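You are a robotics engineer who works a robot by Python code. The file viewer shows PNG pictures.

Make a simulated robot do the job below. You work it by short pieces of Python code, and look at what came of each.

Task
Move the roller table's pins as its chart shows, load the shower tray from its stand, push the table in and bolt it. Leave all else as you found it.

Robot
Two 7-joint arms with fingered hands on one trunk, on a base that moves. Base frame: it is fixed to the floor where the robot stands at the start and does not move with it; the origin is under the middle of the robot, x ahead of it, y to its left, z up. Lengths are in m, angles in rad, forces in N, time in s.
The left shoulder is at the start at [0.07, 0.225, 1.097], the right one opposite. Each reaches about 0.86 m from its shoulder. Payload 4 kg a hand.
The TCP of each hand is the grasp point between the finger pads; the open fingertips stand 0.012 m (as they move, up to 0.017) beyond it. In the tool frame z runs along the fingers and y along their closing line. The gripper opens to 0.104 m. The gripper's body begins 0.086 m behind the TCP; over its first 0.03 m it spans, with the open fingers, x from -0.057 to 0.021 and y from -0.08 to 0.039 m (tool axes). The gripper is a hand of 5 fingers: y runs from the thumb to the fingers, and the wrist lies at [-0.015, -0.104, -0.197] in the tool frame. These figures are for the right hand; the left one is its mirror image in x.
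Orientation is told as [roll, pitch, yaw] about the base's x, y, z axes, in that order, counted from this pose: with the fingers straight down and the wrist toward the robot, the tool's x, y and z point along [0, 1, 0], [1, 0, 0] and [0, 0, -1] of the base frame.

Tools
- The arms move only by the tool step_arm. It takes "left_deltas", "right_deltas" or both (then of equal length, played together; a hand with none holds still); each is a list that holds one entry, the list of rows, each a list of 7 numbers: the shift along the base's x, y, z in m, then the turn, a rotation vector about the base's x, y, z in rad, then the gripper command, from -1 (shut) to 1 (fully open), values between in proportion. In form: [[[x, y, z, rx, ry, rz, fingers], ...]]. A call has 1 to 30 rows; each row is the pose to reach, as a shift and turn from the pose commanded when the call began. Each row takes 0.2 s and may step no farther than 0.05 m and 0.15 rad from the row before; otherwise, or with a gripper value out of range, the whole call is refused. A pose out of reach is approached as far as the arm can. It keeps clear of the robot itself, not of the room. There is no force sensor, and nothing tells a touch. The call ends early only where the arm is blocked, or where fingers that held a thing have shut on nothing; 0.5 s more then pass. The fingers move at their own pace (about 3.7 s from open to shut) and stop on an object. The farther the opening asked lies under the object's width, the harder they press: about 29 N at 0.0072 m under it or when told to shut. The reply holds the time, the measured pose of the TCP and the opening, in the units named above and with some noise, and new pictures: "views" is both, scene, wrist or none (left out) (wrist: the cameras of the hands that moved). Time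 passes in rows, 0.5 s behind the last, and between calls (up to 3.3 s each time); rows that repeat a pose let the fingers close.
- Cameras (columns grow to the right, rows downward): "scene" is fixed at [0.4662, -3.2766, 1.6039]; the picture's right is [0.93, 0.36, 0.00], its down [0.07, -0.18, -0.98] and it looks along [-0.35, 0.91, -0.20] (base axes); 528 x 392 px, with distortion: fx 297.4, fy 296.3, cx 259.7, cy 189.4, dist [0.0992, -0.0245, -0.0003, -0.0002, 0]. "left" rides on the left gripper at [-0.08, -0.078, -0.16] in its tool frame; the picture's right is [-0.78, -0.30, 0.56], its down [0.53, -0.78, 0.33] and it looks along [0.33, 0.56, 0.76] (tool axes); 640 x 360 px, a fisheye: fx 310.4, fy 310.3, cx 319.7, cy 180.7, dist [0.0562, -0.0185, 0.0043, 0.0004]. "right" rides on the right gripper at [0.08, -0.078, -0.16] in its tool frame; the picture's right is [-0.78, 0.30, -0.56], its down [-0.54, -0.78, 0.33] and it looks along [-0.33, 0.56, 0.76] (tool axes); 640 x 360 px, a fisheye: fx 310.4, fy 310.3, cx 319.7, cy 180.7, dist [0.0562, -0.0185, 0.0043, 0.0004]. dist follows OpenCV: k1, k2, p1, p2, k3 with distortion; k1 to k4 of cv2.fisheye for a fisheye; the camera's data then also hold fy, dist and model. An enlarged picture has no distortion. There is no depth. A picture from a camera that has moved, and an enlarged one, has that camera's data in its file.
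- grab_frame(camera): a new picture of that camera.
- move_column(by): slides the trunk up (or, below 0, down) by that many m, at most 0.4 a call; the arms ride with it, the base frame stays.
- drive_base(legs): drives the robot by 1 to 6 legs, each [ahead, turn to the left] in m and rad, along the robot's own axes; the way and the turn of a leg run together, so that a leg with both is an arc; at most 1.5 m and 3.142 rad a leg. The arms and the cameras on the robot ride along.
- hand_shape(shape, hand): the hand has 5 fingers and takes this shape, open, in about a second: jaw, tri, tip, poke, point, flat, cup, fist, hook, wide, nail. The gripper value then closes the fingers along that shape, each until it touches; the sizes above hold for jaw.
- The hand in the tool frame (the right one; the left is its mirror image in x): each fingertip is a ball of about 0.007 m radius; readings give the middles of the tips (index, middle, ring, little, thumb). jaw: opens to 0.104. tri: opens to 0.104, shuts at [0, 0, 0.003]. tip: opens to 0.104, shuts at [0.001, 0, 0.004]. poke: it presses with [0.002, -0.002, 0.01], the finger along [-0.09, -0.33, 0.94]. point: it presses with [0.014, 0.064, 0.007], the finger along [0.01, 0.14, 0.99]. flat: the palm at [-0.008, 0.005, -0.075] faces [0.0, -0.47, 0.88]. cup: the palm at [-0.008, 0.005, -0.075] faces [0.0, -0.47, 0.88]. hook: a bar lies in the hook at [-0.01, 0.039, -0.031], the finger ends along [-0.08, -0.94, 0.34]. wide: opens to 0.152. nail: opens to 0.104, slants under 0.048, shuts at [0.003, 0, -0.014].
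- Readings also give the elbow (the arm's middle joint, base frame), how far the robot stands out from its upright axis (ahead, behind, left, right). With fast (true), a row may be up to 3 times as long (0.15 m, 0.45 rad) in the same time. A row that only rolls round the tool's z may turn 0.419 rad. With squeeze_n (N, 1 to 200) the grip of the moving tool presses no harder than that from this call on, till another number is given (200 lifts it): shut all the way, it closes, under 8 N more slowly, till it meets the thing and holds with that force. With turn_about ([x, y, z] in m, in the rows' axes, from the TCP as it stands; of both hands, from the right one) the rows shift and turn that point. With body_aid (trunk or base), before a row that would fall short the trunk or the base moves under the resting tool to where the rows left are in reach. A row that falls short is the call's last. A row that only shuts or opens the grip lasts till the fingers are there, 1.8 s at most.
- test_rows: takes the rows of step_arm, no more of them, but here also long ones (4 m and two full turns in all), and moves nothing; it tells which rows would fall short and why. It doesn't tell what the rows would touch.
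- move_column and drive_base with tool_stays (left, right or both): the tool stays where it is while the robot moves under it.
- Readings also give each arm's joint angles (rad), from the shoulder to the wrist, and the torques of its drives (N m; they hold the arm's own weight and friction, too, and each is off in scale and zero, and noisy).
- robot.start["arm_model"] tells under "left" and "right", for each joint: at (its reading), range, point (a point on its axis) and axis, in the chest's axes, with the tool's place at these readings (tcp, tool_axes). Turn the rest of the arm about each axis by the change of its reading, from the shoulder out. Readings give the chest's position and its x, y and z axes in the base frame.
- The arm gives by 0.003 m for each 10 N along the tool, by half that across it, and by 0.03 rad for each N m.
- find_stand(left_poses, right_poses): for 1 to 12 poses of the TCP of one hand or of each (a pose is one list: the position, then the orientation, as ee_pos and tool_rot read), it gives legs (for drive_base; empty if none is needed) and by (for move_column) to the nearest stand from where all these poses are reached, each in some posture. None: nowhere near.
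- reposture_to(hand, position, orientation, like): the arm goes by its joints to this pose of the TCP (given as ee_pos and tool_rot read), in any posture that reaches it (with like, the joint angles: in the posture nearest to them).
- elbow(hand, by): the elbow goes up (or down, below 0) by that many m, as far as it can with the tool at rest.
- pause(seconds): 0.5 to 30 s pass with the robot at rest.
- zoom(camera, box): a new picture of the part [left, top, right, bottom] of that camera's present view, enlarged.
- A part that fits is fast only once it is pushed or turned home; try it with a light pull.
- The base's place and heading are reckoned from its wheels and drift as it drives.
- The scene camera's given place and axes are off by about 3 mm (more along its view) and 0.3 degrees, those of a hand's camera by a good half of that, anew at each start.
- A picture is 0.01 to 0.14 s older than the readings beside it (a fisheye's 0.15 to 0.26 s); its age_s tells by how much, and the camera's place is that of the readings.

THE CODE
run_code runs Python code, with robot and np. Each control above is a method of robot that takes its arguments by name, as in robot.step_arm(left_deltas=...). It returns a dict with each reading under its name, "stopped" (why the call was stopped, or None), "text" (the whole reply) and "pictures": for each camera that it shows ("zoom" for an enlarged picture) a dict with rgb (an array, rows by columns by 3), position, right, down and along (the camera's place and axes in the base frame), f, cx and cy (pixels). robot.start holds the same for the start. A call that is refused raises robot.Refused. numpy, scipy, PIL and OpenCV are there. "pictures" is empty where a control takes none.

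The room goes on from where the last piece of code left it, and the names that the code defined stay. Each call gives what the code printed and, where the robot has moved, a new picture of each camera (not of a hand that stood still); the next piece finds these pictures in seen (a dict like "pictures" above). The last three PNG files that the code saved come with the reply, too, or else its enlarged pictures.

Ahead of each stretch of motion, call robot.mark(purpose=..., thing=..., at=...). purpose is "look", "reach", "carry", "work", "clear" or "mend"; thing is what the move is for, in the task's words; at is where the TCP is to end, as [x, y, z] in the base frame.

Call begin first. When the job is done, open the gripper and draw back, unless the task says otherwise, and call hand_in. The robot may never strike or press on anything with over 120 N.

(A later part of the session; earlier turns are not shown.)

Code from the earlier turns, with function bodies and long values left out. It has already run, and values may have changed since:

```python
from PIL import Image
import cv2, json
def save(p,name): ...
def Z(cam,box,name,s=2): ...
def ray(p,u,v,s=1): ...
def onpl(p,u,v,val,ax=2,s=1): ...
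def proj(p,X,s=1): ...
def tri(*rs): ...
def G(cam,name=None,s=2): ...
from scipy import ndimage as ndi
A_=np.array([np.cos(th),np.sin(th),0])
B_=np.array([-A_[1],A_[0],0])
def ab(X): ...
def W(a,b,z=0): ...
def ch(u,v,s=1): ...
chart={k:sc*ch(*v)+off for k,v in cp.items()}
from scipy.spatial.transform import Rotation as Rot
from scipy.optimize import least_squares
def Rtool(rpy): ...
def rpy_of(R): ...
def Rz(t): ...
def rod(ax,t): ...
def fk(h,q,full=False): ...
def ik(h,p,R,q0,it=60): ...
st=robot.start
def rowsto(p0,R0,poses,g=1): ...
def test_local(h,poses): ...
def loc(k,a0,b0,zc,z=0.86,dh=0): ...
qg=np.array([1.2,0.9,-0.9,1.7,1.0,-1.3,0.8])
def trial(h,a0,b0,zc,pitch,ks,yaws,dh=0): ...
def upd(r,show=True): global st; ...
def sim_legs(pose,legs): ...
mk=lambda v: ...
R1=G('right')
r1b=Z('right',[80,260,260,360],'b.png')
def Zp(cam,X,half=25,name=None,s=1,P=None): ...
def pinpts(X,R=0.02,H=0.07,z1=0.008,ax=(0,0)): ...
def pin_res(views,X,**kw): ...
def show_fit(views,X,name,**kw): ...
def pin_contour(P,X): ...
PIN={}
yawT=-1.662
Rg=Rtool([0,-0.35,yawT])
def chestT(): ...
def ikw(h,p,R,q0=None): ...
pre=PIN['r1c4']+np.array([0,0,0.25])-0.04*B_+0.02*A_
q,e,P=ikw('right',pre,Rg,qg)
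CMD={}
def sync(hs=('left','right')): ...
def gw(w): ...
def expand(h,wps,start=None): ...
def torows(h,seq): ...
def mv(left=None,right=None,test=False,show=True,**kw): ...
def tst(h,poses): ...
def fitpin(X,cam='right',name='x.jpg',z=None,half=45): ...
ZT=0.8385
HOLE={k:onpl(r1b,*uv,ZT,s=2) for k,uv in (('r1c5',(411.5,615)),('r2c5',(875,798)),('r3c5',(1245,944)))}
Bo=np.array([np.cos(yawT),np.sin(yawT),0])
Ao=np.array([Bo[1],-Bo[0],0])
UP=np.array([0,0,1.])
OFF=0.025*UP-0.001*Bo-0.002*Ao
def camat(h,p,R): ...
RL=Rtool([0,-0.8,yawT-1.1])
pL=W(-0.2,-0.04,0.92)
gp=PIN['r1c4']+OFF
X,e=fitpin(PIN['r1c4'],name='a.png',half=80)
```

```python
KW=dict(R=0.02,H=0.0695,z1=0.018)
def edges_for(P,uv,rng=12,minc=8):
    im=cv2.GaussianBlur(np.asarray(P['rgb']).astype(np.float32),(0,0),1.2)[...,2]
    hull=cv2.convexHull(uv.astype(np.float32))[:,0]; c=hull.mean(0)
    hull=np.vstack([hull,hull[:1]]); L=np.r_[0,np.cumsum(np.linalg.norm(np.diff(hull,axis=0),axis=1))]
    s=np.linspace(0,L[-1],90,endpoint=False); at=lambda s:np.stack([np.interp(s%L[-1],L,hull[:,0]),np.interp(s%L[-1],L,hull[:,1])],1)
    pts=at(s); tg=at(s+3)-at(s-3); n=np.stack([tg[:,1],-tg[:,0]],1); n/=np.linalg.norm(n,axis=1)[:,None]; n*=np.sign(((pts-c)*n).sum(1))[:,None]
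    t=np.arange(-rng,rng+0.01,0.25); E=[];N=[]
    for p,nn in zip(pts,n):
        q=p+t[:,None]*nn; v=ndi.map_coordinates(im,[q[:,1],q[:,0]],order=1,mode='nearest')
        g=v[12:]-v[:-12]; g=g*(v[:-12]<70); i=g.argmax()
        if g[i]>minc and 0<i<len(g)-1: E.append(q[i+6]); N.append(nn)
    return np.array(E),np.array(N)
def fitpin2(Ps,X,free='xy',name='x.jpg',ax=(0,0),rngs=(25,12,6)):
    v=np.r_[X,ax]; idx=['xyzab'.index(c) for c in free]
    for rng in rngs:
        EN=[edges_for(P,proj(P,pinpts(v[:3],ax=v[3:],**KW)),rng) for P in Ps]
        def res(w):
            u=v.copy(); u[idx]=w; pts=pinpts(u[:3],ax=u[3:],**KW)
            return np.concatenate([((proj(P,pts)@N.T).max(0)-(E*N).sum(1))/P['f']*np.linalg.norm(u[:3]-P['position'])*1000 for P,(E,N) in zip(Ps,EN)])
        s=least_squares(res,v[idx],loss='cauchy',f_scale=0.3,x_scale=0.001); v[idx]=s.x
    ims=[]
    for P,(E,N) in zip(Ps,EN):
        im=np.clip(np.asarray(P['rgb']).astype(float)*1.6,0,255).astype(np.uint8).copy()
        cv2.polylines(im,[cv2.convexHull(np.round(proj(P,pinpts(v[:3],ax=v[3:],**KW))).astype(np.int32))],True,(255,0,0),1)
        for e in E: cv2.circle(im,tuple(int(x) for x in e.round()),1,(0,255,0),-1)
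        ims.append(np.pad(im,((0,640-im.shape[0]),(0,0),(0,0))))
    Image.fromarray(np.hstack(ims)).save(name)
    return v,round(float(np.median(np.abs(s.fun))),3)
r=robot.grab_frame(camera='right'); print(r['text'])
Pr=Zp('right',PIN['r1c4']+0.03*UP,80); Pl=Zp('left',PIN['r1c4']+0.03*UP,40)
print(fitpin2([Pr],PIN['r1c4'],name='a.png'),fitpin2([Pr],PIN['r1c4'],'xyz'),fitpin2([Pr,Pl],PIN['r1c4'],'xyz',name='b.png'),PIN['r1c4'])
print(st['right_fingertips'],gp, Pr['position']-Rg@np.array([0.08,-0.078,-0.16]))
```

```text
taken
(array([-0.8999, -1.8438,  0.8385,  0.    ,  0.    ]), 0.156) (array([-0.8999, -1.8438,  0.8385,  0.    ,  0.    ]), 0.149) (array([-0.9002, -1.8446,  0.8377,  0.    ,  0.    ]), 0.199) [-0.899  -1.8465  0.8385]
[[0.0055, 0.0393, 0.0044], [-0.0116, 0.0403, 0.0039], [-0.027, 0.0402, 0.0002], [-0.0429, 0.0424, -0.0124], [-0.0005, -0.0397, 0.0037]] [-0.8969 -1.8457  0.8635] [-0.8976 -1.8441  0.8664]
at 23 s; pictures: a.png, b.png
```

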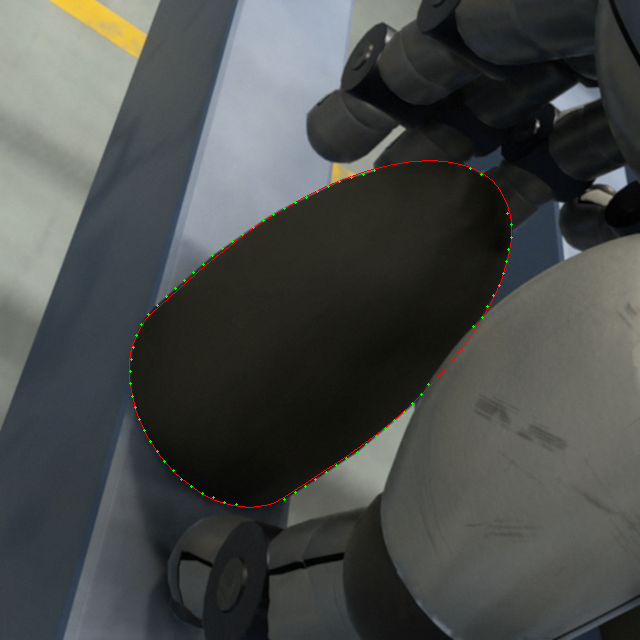

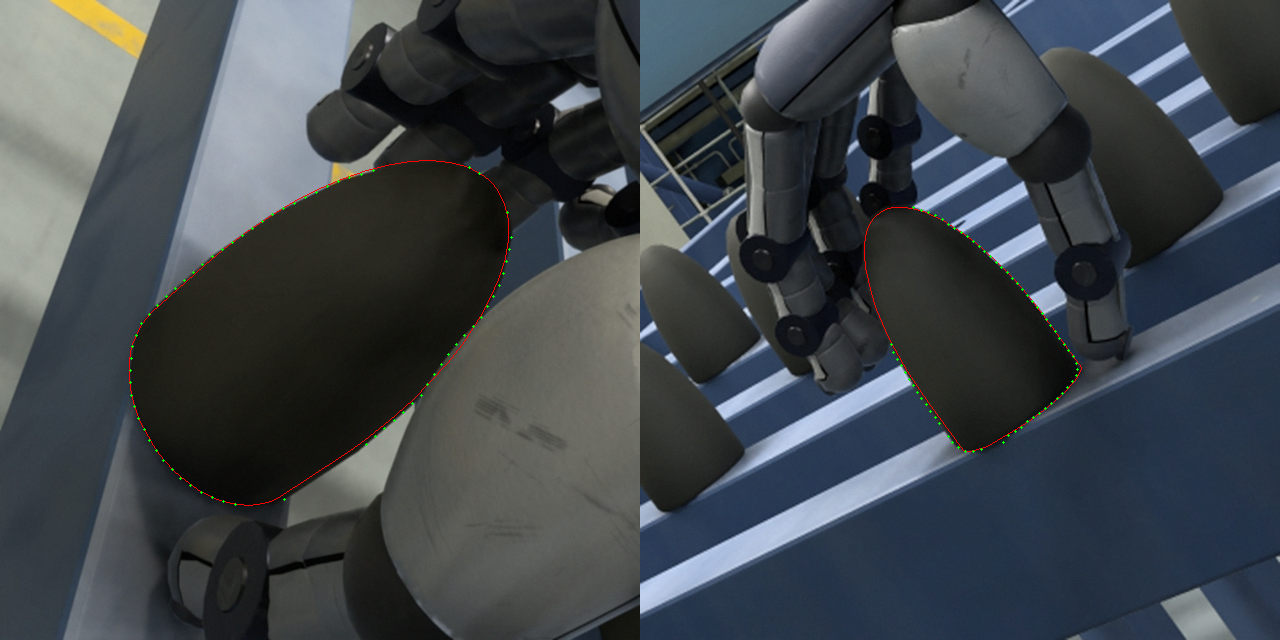

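```python
_mv=mv
def mv(left=None,right=None,test=False,show=True,**kw):
    seqs={h:expand(h,w) for h,w in (('left',left),('right',right)) if w}
    n=max(len(s) for s in seqs.values())
    for h in seqs: seqs[h]+= [seqs[h][-1]]*(n-len(seqs[h]))
    if test: return _mv(left,right,test=True)
    for i in range(0,n,30):
        r=robot.step_arm(**{h+'_deltas':[torows(h,s[i:i+30])] for h,s in seqs.items()},**kw)
        for h,s in seqs.items(): CMD[h]=s[i:i+30][-1]
        extra={k:v for k,v in r.items() if k not in robot.start and 'allow a turn' not in k}
        if extra: print('EXTRA',extra)
        if r['stopped'] or any('short' in k for k in extra):
            upd(r,True); sync(list(seqs)); raise RuntimeError('stopped or short')
    upd(r,False)
    if show:
        for h in seqs: print(r['time'],h,r[h+'_ee_pos'],'err',((np.array(r[h+'_ee_pos'])-CMD[h][0])*1000).round(1),'rerr',Rot.from_matrix(Rtool(r[h+'_tool_rot'])@CMD[h][1].T).as_rotvec().round(3),'w',r[h+'_gripper_width'],'q',r[h+'_joint angles'],'el',r[h+'_elbow'],'tau',r[h+'_joint torques'])
    return r
def incam(P,X): return np.array([P['right'],P['down'],P['along']])@(np.array(X)-P['position'])
def outcam(P,x): return np.array([P['right'],P['down'],P['along']]).T@x+P['position']
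gp=np.array([-0.898,-1.8437,0.8665])
mv(right=[(gp,Rg,gw(0.035),7)])
Pr=Zp('right',PIN['r1c4']+0.03*UP,80); v,e=fitpin2([Pr],np.array([-0.9,-1.844,ZT]),'xyz'); print(v,e,incam(Pr,v[:3])); print(st['right_fingertips'])
robot.mark(purpose='carry',thing="roller table's pin",at=list(map(float,HOLE['r1c5']+OFF)))
mv(right=[(gp+0.036*UP,Rg,None,4),(gp+0.06*UP,Rg,None,2)])
X=v[:3]+0.06*UP
Pr=Zp('right',X+0.01*UP,80); Pl=Zp('left',X+0.0*UP,40)
v2,e=fitpin2([Pr],X,'xyz',name='a.png'); print(v2,e,incam(Pr,v2[:3]))
print(fitpin2([Pr,Pl],X,'xyzab',name='b.png'))
```

```text
25.1 right [-0.8979, -1.8442, 0.8669] err [ 0.1 -0.5  0.4] rerr [-0.002  0.001  0.002] w 0.0359 q [1.004, 0.344, -1.054, 0.881, 0.278, -0.623, 0.866] el [-0.9935, -1.3859, 1.0662] tau [18.48, 2.2, 4.06, 3.77, -0.31, 0.99, 0.14]
[-0.8984 -1.8404  0.8443  0.      0.    ] 0.1 [-0.0186  0.0498  0.2016]
[[0.0062, 0.0241, 0.0039], [-0.0107, 0.0233, 0.0042], [-0.0269, 0.0188, -0.0008], [-0.0437, 0.0213, -0.0119], [-0.0005, -0.028, 0.0033]]
27.5 right [-0.898, -1.8435, 0.9249] err [ 0.   0.2 -1.6] rerr [-0.002  0.001  0.002] w 0.0353 q [1.068, 0.408, -1.058, 1.025, 0.361, -0.754, 0.829] el [-1.0156, -1.388, 1.0883] tau [17.45, 1.89, 4.54, 3.18, -0.4, 1.0, 0.17]
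[-0.8971 -1.8383  0.9035  0.      0.    ] 0.112 [-0.0193  0.0513  0.1991]
(array([-0.8933, -1.8352,  0.9056, -0.0326,  0.0052]), 0.432)
at 28 s; pictures: scene, right, a.png, b.png
```

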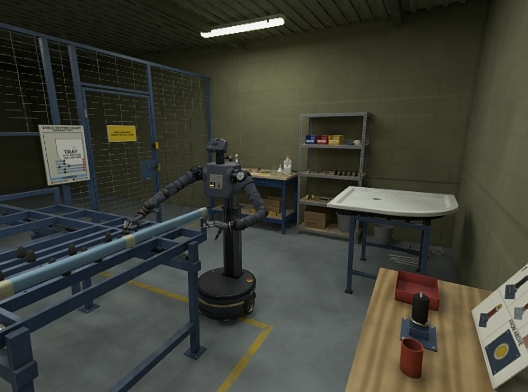

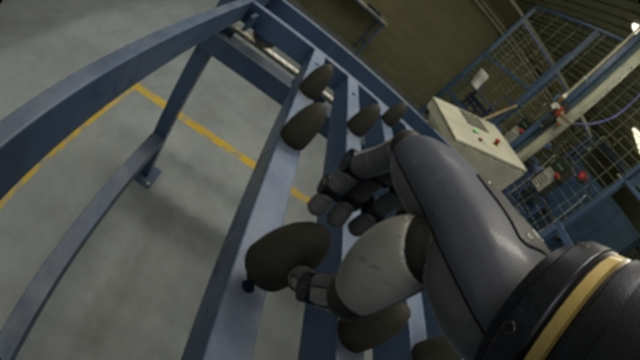

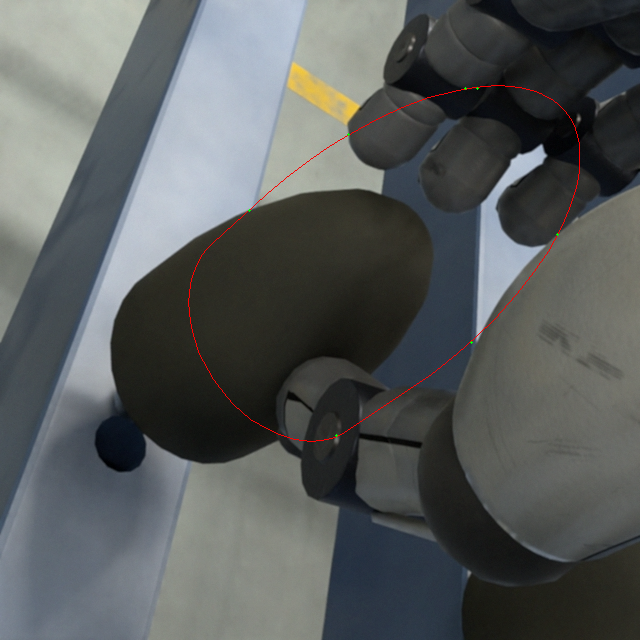

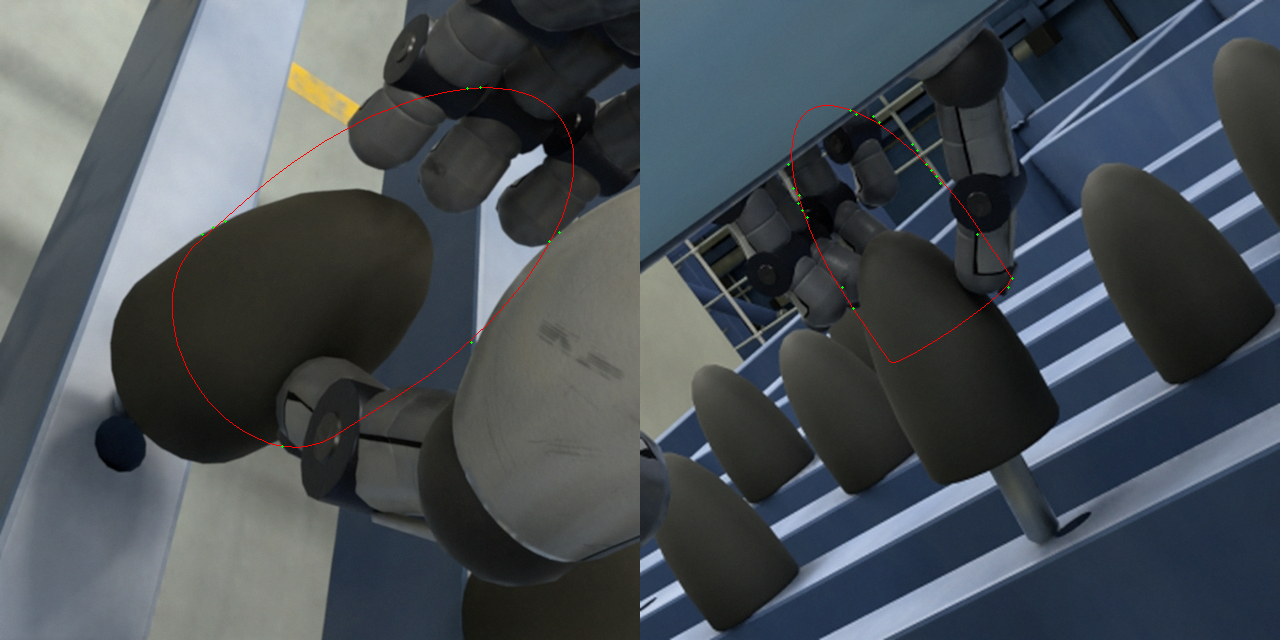

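```python
X=np.array([-0.897,-1.854,ZT+0.03])
Pr=Zp('right',X+0.02*UP,70); Pl=Zp('left',X+0.02*UP,28,'b.png',2); Ps=Zp('scene',W(*chart['r1c4'],0.89),22,'c.png',2)
vv,e=fitpin2([Pr,Pl],X,'xyzab',name='a.png',rngs=(40,25,12,6)); print(vv,e)
tips=np.array(st['right_fingertips'])@Rg.T+np.array(st['right_ee_pos'])
Rp=Rot.from_rotvec([vv[3],vv[4],0])
tl=Rp.inv().apply(tips-vv[:3])
PP=pinpts(np.zeros(3),**KW)
zz=np.linspace(0,0.0695,300); rr=0.02*np.sqrt(1-np.clip((zz-0.018)/(0.0695-0.018),0,1)**2)
for t in tl: print(t,'dist',np.min(np.hypot(np.hypot(t[0],t[1])-rr,t[2]-zz)).round(4))
print(st['right_fingertips'])
```

```text
[-0.8998 -1.8516  0.867  -0.1436  0.0019] 0.178
[ 0.006  -0.0239  0.06  ] dist 0.0119
[-0.012  -0.0249  0.0606] dist 0.0148
[-0.027  -0.0225  0.0648] dist 0.0234
[-0.0432 -0.0205  0.0763] dist 0.0397
[0.0039 0.0242 0.05  ] dist 0.0085
[[0.0064, 0.023, 0.0031], [-0.0115, 0.0256, 0.0033], [-0.0267, 0.0254, -0.0009], [-0.0431, 0.0272, -0.0121], [0.0001, -0.0258, 0.0032]]
at 28 s; pictures: b.png, c.png, a.png
```

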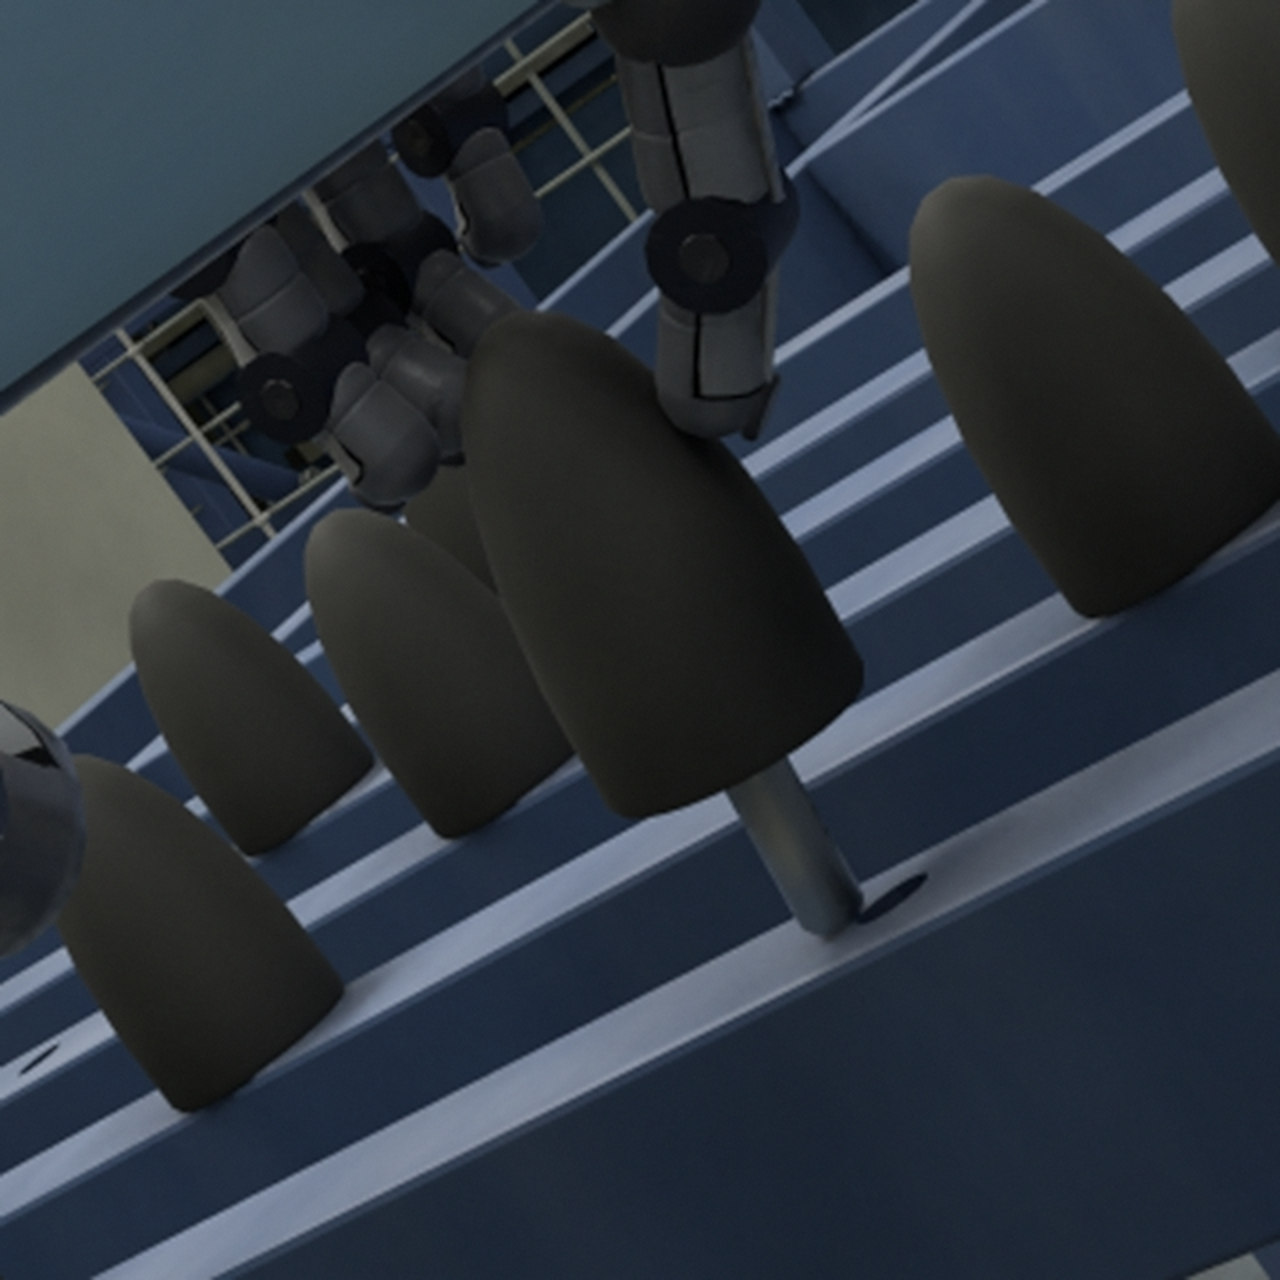

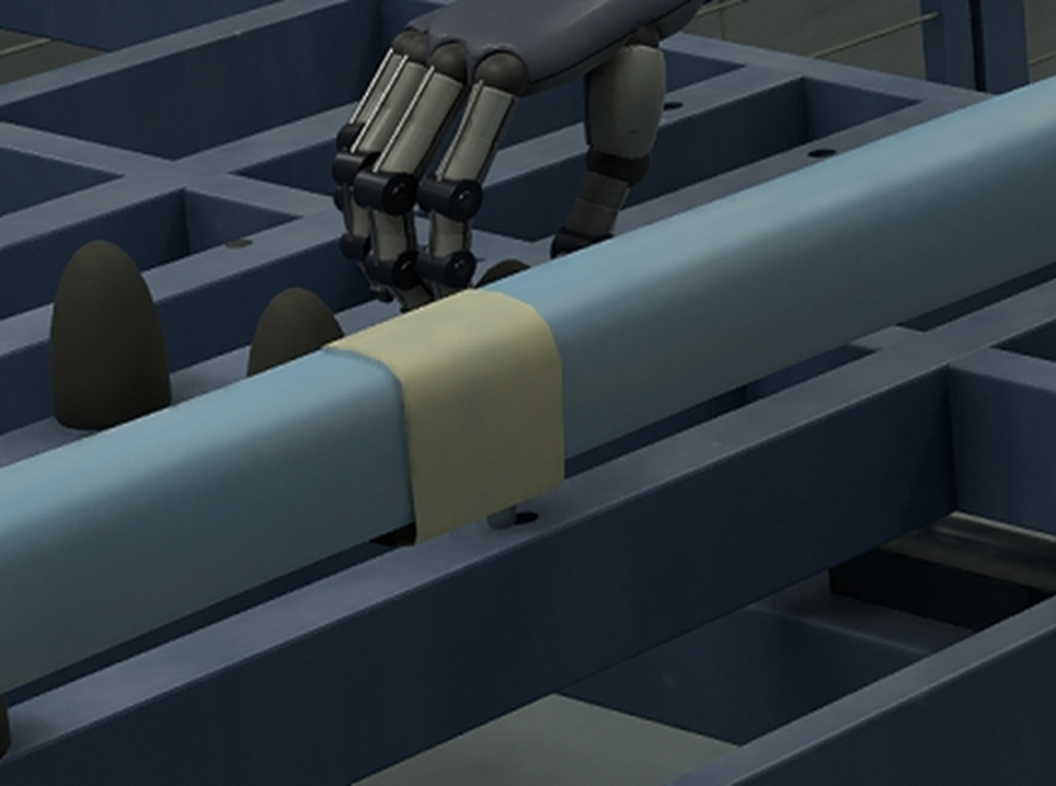

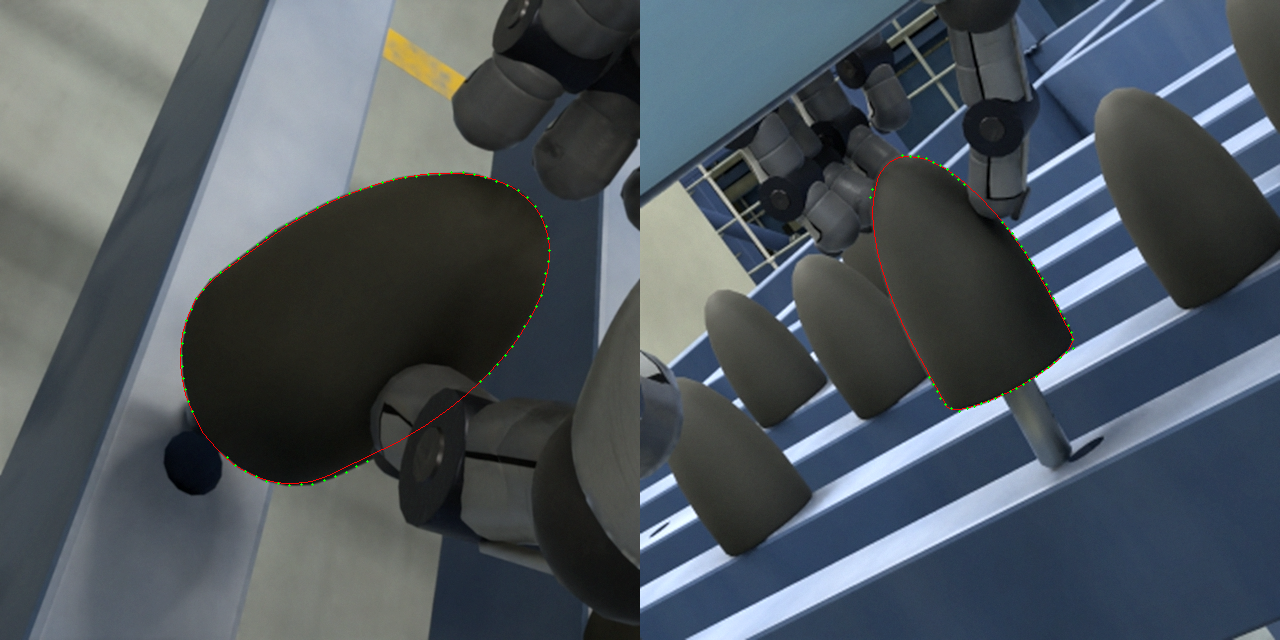

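```python
p0,R0_,g0=CMD['right']; tl_=np.array([0,-0.0258,0.0032]); piv=p0+R0_@tl_
wps=[]
for t in np.linspace(0.35,0.16,8)[1:]:
    R=Rtool([0,-t,yawT]); wps.append((piv-R@tl_,R,None,1))
axp=Rp.apply([0,0,1.])
print(tst('right',[(w[0],w[1]) for w in wps]+[(wps[-1][0]-0.04*axp,wps[-1][1])]))
print(ikw('right',wps[-1][0]-0.04*axp,wps[-1][1])[:2])
robot.mark(purpose='mend',thing="roller table's pin",at=list(map(float,wps[-1][0]-0.036*axp)))
if 'every row' in tst('right',[(w[0],w[1]) for w in wps]):
    mv(right=wps,squeeze_n=3)
def pinstate(X,ax=(0,0),rngs=(40,25,12,6)):
    Pr=Zp('right',X+0.02*UP,75); Pl=Zp('left',X+0.02*UP,35)
    vv,e=fitpin2([Pr,Pl],X,'xyzab',name='a.png',ax=ax,rngs=rngs); print('pin',vv,e)
    tips=np.array(st['right_fingertips'])@Rtool(st['right_tool_rot']).T+np.array(st['right_ee_pos'])
    Rp=Rot.from_rotvec([vv[3],vv[4],0]); tl=Rp.inv().apply(tips-vv[:3])
    for t in tl: print(t,'dist',np.min(np.hypot(np.hypot(t[0],t[1])-rr,t[2]-zz)).round(4))
    print('tip',vv[:3]+Rp.apply([0,0,-0.028]),st['right_fingertips'])
    return vv
vv=pinstate(vv[:3],vv[3:])
```

```text
every row is in reach
(array([ 1.1568,  0.2567, -1.1017,  0.6565,  0.6517, -0.7289,  0.5659]), np.float64(3.1369596122817224e-05))
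29.4 right [-0.8976, -1.8451, 0.922] err [0.6 0.4 0.1] rerr [-0.003  0.003  0.003] w 0.0353 q [1.168, 0.319, -1.058, 0.819, 0.623, -0.852, 0.586] el [-0.9873, -1.4117, 1.1103] tau [18.69, 1.6, 3.61, 2.79, -0.24, 1.06, 0.14]
pin [-0.9002 -1.8517  0.8665 -0.139  -0.0122] 0.176
[ 0.0076 -0.0247  0.0532] dist 0.0107
[-0.0105 -0.0258  0.0535] dist 0.0126
[-0.0254 -0.0241  0.0581] dist 0.021
[-0.0416 -0.0243  0.0698] dist 0.0373
[0.0055 0.0244 0.052 ] dist 0.0096
tip [-0.8999 -1.8556  0.8388] [[0.0064, 0.023, 0.0031], [-0.0115, 0.0256, 0.0033], [-0.0267, 0.0254, -0.0009], [-0.0431, 0.0272, -0.0121], [0.0001, -0.0258, 0.0032]]
at 29 s; pictures: scene, right, a.png
```

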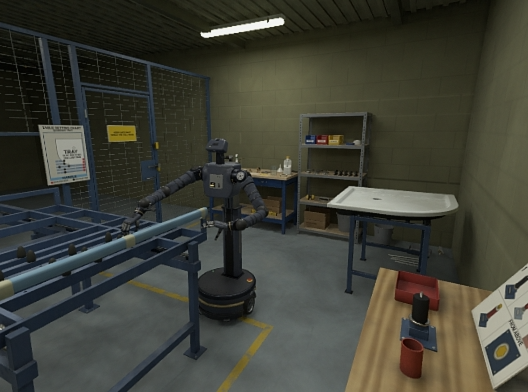

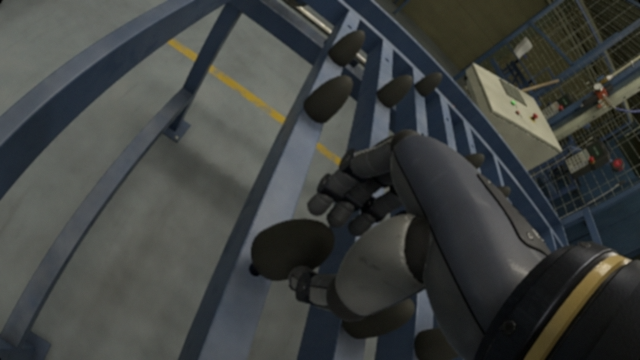

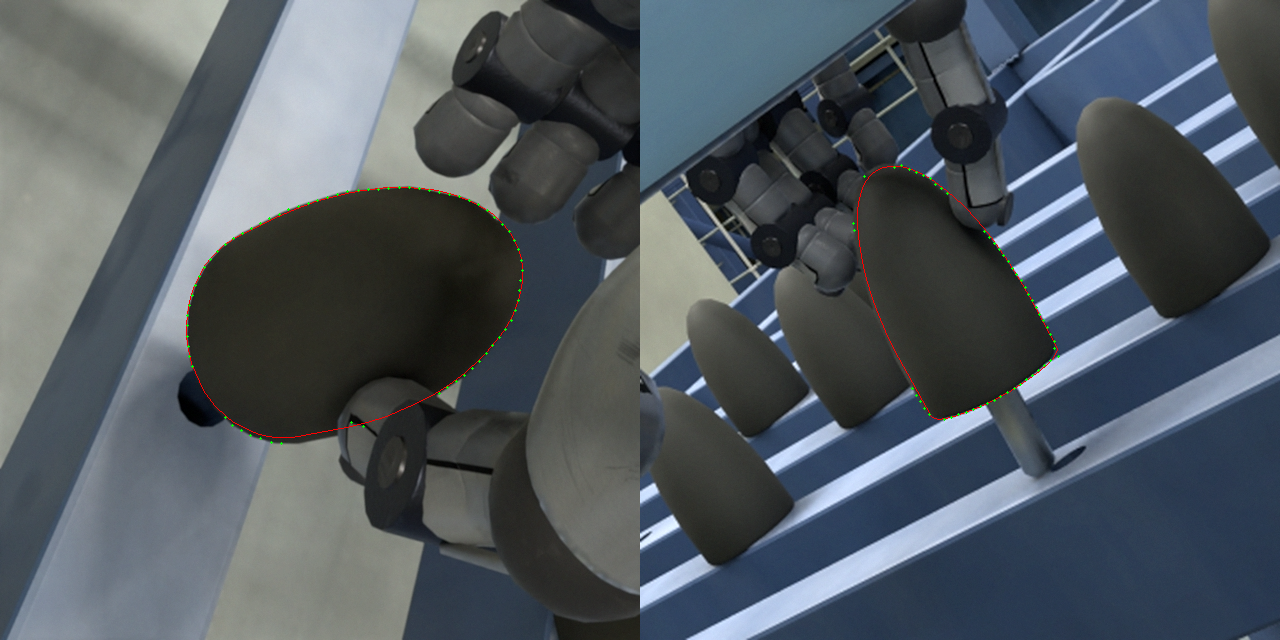

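```python
p0,Rc,g0=CMD['right']
mv(right=[(p0-0.006*axp+[-0.0015,0,0],Rc,None,1),(p0-0.017*axp+[-0.002,0,0],Rc,None,2)])
vv=pinstate(vv[:3],vv[3:])
```

```text
30.5 right [-0.9002, -1.8465, 0.905] err [-0.   1.4 -0.1] rerr [-0.003  0.002  0.003] w 0.0362 q [1.155, 0.293, -1.056, 0.75, 0.623, -0.799, 0.565] el [-0.9806, -1.4109, 1.1078] tau [17.93, 1.38, 3.19, 2.95, -0.23, 0.97, 0.22]
pin [-0.8992 -1.8524  0.867  -0.0898 -0.0118] 0.19
[ 0.0027 -0.0236  0.0361] dist 0.005
[-0.0143 -0.0222  0.0372] dist 0.0077
[-0.0293 -0.0203  0.0417] dist 0.0176
[-0.0455 -0.0199  0.0534] dist 0.0337
[0.0017 0.0279 0.0332] dist 0.0088
tip [-0.8989 -1.8549  0.8391] [[0.0056, 0.0255, 0.0041], [-0.0115, 0.0256, 0.0033], [-0.0267, 0.0254, -0.0009], [-0.0431, 0.0272, -0.0121], [0.0001, -0.0258, 0.0032]]
at 30 s; pictures: scene, right, a.png
```

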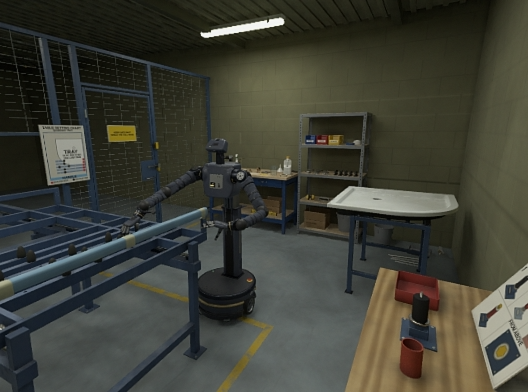

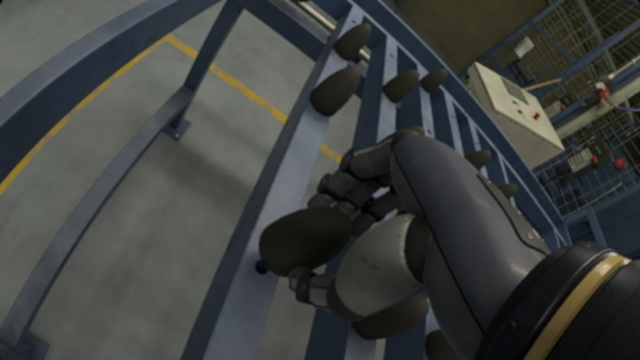

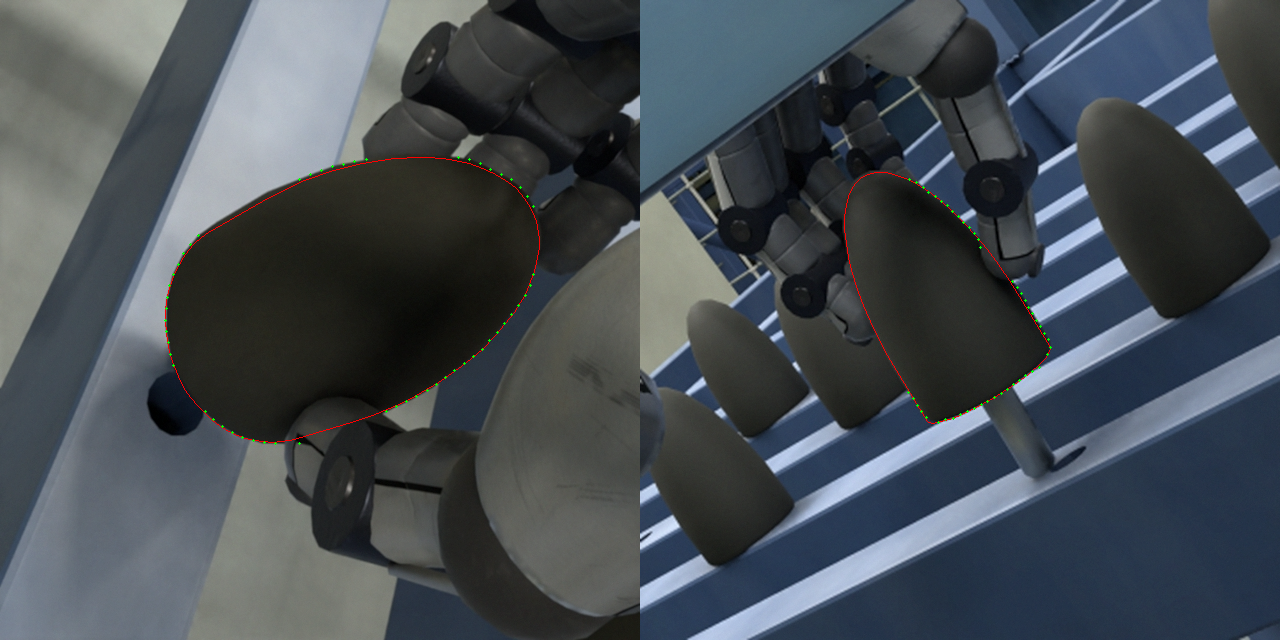

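```python
p0,Rc,g0=CMD['right']
mv(right=[(p0-0.019*UP+[0.0005,0,0],Rc,None,3)])
vv=pinstate(vv[:3],vv[3:])
```

```text
31.6 right [-0.9006, -1.8483, 0.8865] err [-0.9 -0.4  0.4] rerr [-0.003  0.003  0.003] w 0.0369 q [1.138, 0.269, -1.054, 0.696, 0.614, -0.752, 0.559] el [-0.9733, -1.413, 1.0996] tau [17.82, 1.92, 2.89, 3.43, -0.18, 0.87, 0.18]
pin [-0.9001 -1.8521  0.8668 -0.1283  0.0015] 0.137
[ 0.0031 -0.0239  0.0182] dist 0.0041
[-0.0142 -0.0234  0.0177] dist 0.0074
[-0.0293 -0.0217  0.0221] dist 0.0165
[-0.0456 -0.0217  0.0336] dist 0.0312
[0.0029 0.0284 0.016 ] dist 0.0085
tip [-0.9002 -1.8556  0.8391] [[0.0058, 0.0246, 0.0026], [-0.0115, 0.0256, 0.0033], [-0.0267, 0.0254, -0.0009], [-0.0431, 0.0272, -0.0121], [0.001, -0.0275, 0.003]]
at 32 s; pictures: scene, right, a.png
```

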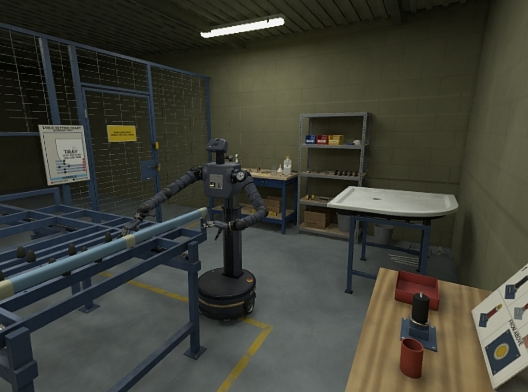

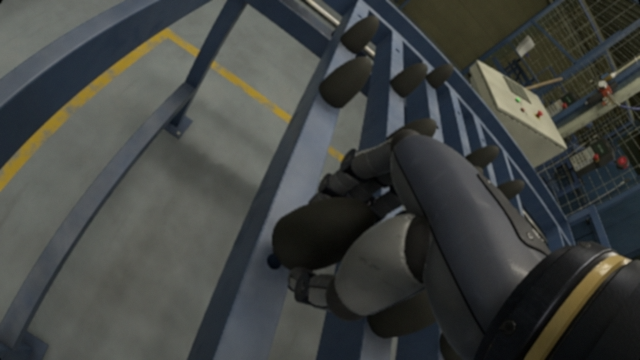

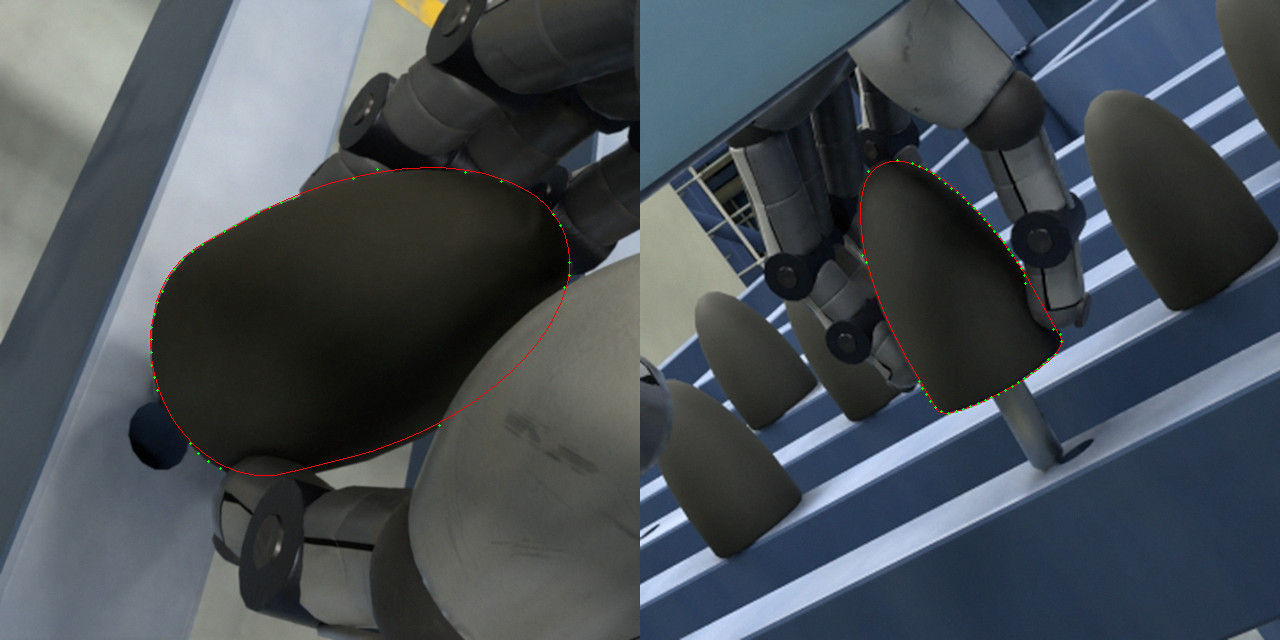

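```python
p0,Rc,g0=CMD['right']
mv(right=[(p0,Rc,-1,1)],squeeze_n=12)
vv=pinstate(vv[:3],vv[3:])
if abs(vv[3]+0.13)<0.08 and abs(vv[4])<0.08:
    mv(right=[(p0+0.009*UP,Rc,-1,2)])
    vv=pinstate(vv[:3]+0.008*UP,vv[3:])
```

```text
32.7 right [-0.9004, -1.8478, 0.8856] err [-0.7  0.1 -0.5] rerr [-0.003  0.003  0.003] w 0.0327 q [1.136, 0.269, -1.056, 0.696, 0.614, -0.752, 0.559] el [-0.9733, -1.413, 1.0996] tau [18.55, 1.09, 3.27, 2.95, -0.15, 1.08, 0.12]
pin [-0.9009 -1.8538  0.8662 -0.0869 -0.0314] 0.179
[ 0.0041 -0.0225  0.0177] dist 0.0029
[-0.013  -0.0169  0.0183] dist 0.0013
[-0.0266 -0.0107  0.0228] dist 0.0087
[-0.0421 -0.0108  0.0356] dist 0.0245
[0.0027 0.0268 0.0151] dist 0.007
tip [-0.9001 -1.8562  0.8383] [[0.0053, 0.0262, 0.004], [-0.0122, 0.0221, 0.0038], [-0.0264, 0.0174, -0.0005], [-0.0424, 0.0198, -0.0125], [-0.0002, -0.0229, 0.003]]
33.6 right [-0.9003, -1.8488, 0.8941] err [-0.6 -0.9 -1. ] rerr [-0.003  0.003  0.003] w 0.0311 q [1.145, 0.278, -1.051, 0.719, 0.614, -0.775, 0.56] el [-0.9751, -1.4117, 1.1015] tau [19.82, 1.89, 3.43, 3.36, -0.13, 1.07, 0.15]
pin [-0.9006 -1.8532  0.875  -0.1245  0.0451] 0.153
[ 0.0029 -0.0236  0.0161] dist 0.0038
[-0.0133 -0.018   0.0154] dist 0.0024
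[-0.0284 -0.013   0.0198] dist 0.0113
[-0.0449 -0.0135  0.0313] dist 0.0275
[0.0021 0.026  0.0157] dist 0.0061
tip [-0.9019 -1.8566  0.8473] [[0.0057, 0.025, 0.0044], [-0.011, 0.0209, 0.0045], [-0.0264, 0.0174, -0.0005], [-0.0424, 0.0198, -0.0125], [0.0004, -0.0243, 0.0029]]
at 34 s; pictures: scene, right, a.png
```

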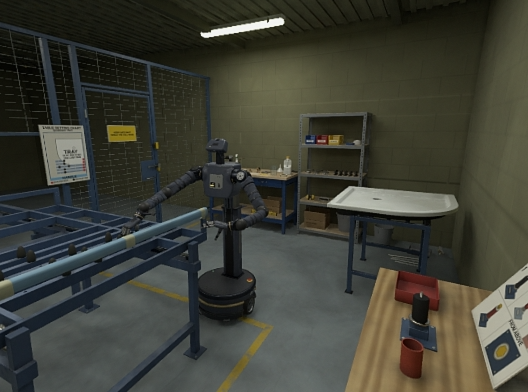

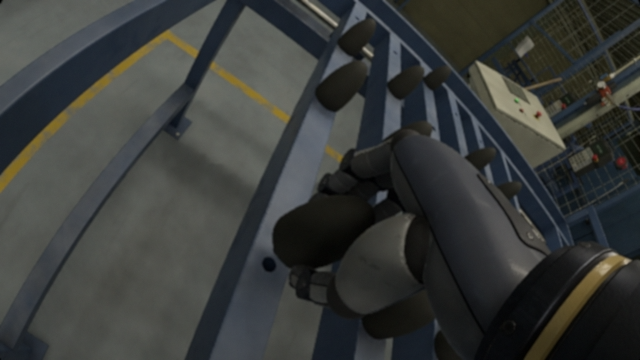

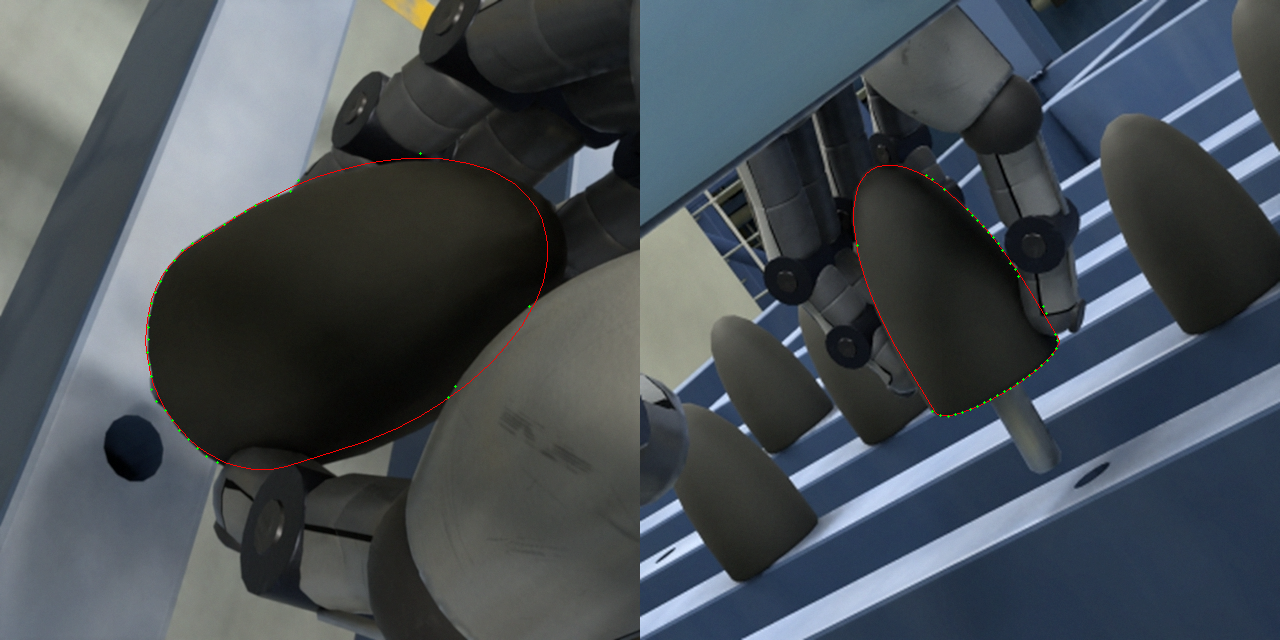

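```python
p0,Rc,g0=CMD['right']
tip_t=Rc.T@(np.array([-0.9005,-1.8566,0.8473])-np.array(st['right_ee_pos'])); print(tip_t)
Rv=Rtool([0,-0.04,yawT])
tg=HOLE['r1c5']+0.008*UP-Rv@tip_t
path=[(p0+0.018*UP-0.03*Bo,Rc,None,2),(tg+0.015*UP+0.02*Bo,Rv,None,9),(tg,Rv,None,2)]
t=tst('right',[(w[0],w[1]) for w in path]+[(tg-0.036*UP,Rv)]); print(t)
robot.mark(purpose='carry',thing="roller table's pin",at=list(map(float,tg-0.036*UP)))
def look3(k):
    global Pr,Pl,Ps
    Pr=Zp('right',HOLE[k]+0.03*UP,70,'a.png'); Pl=Zp('left',HOLE[k]+0.03*UP,30,'b.png',2); Ps=Zp('scene',W(*chart[k],0.87),22,'c.png',2)
if 'every row' in t:
    mv(right=path); look3('r1c5')
```

```text
[0.0005 0.0002 0.0474]
every row is in reach
36.6 right [-0.8681, -1.4926, 0.894] err [-1.2  1.6  0.1] rerr [ 0.    -0.    -0.001] w 0.0312 q [0.663, 0.941, -1.105, 2.311, 0.347, -1.449, 1.26] el [-1.152, -1.2403, 1.0652] tau [9.16, 5.7, 4.76, 3.12, -0.53, 0.54, 0.11]
at 37 s; pictures: scene, right, a.png, b.png, c.png
```

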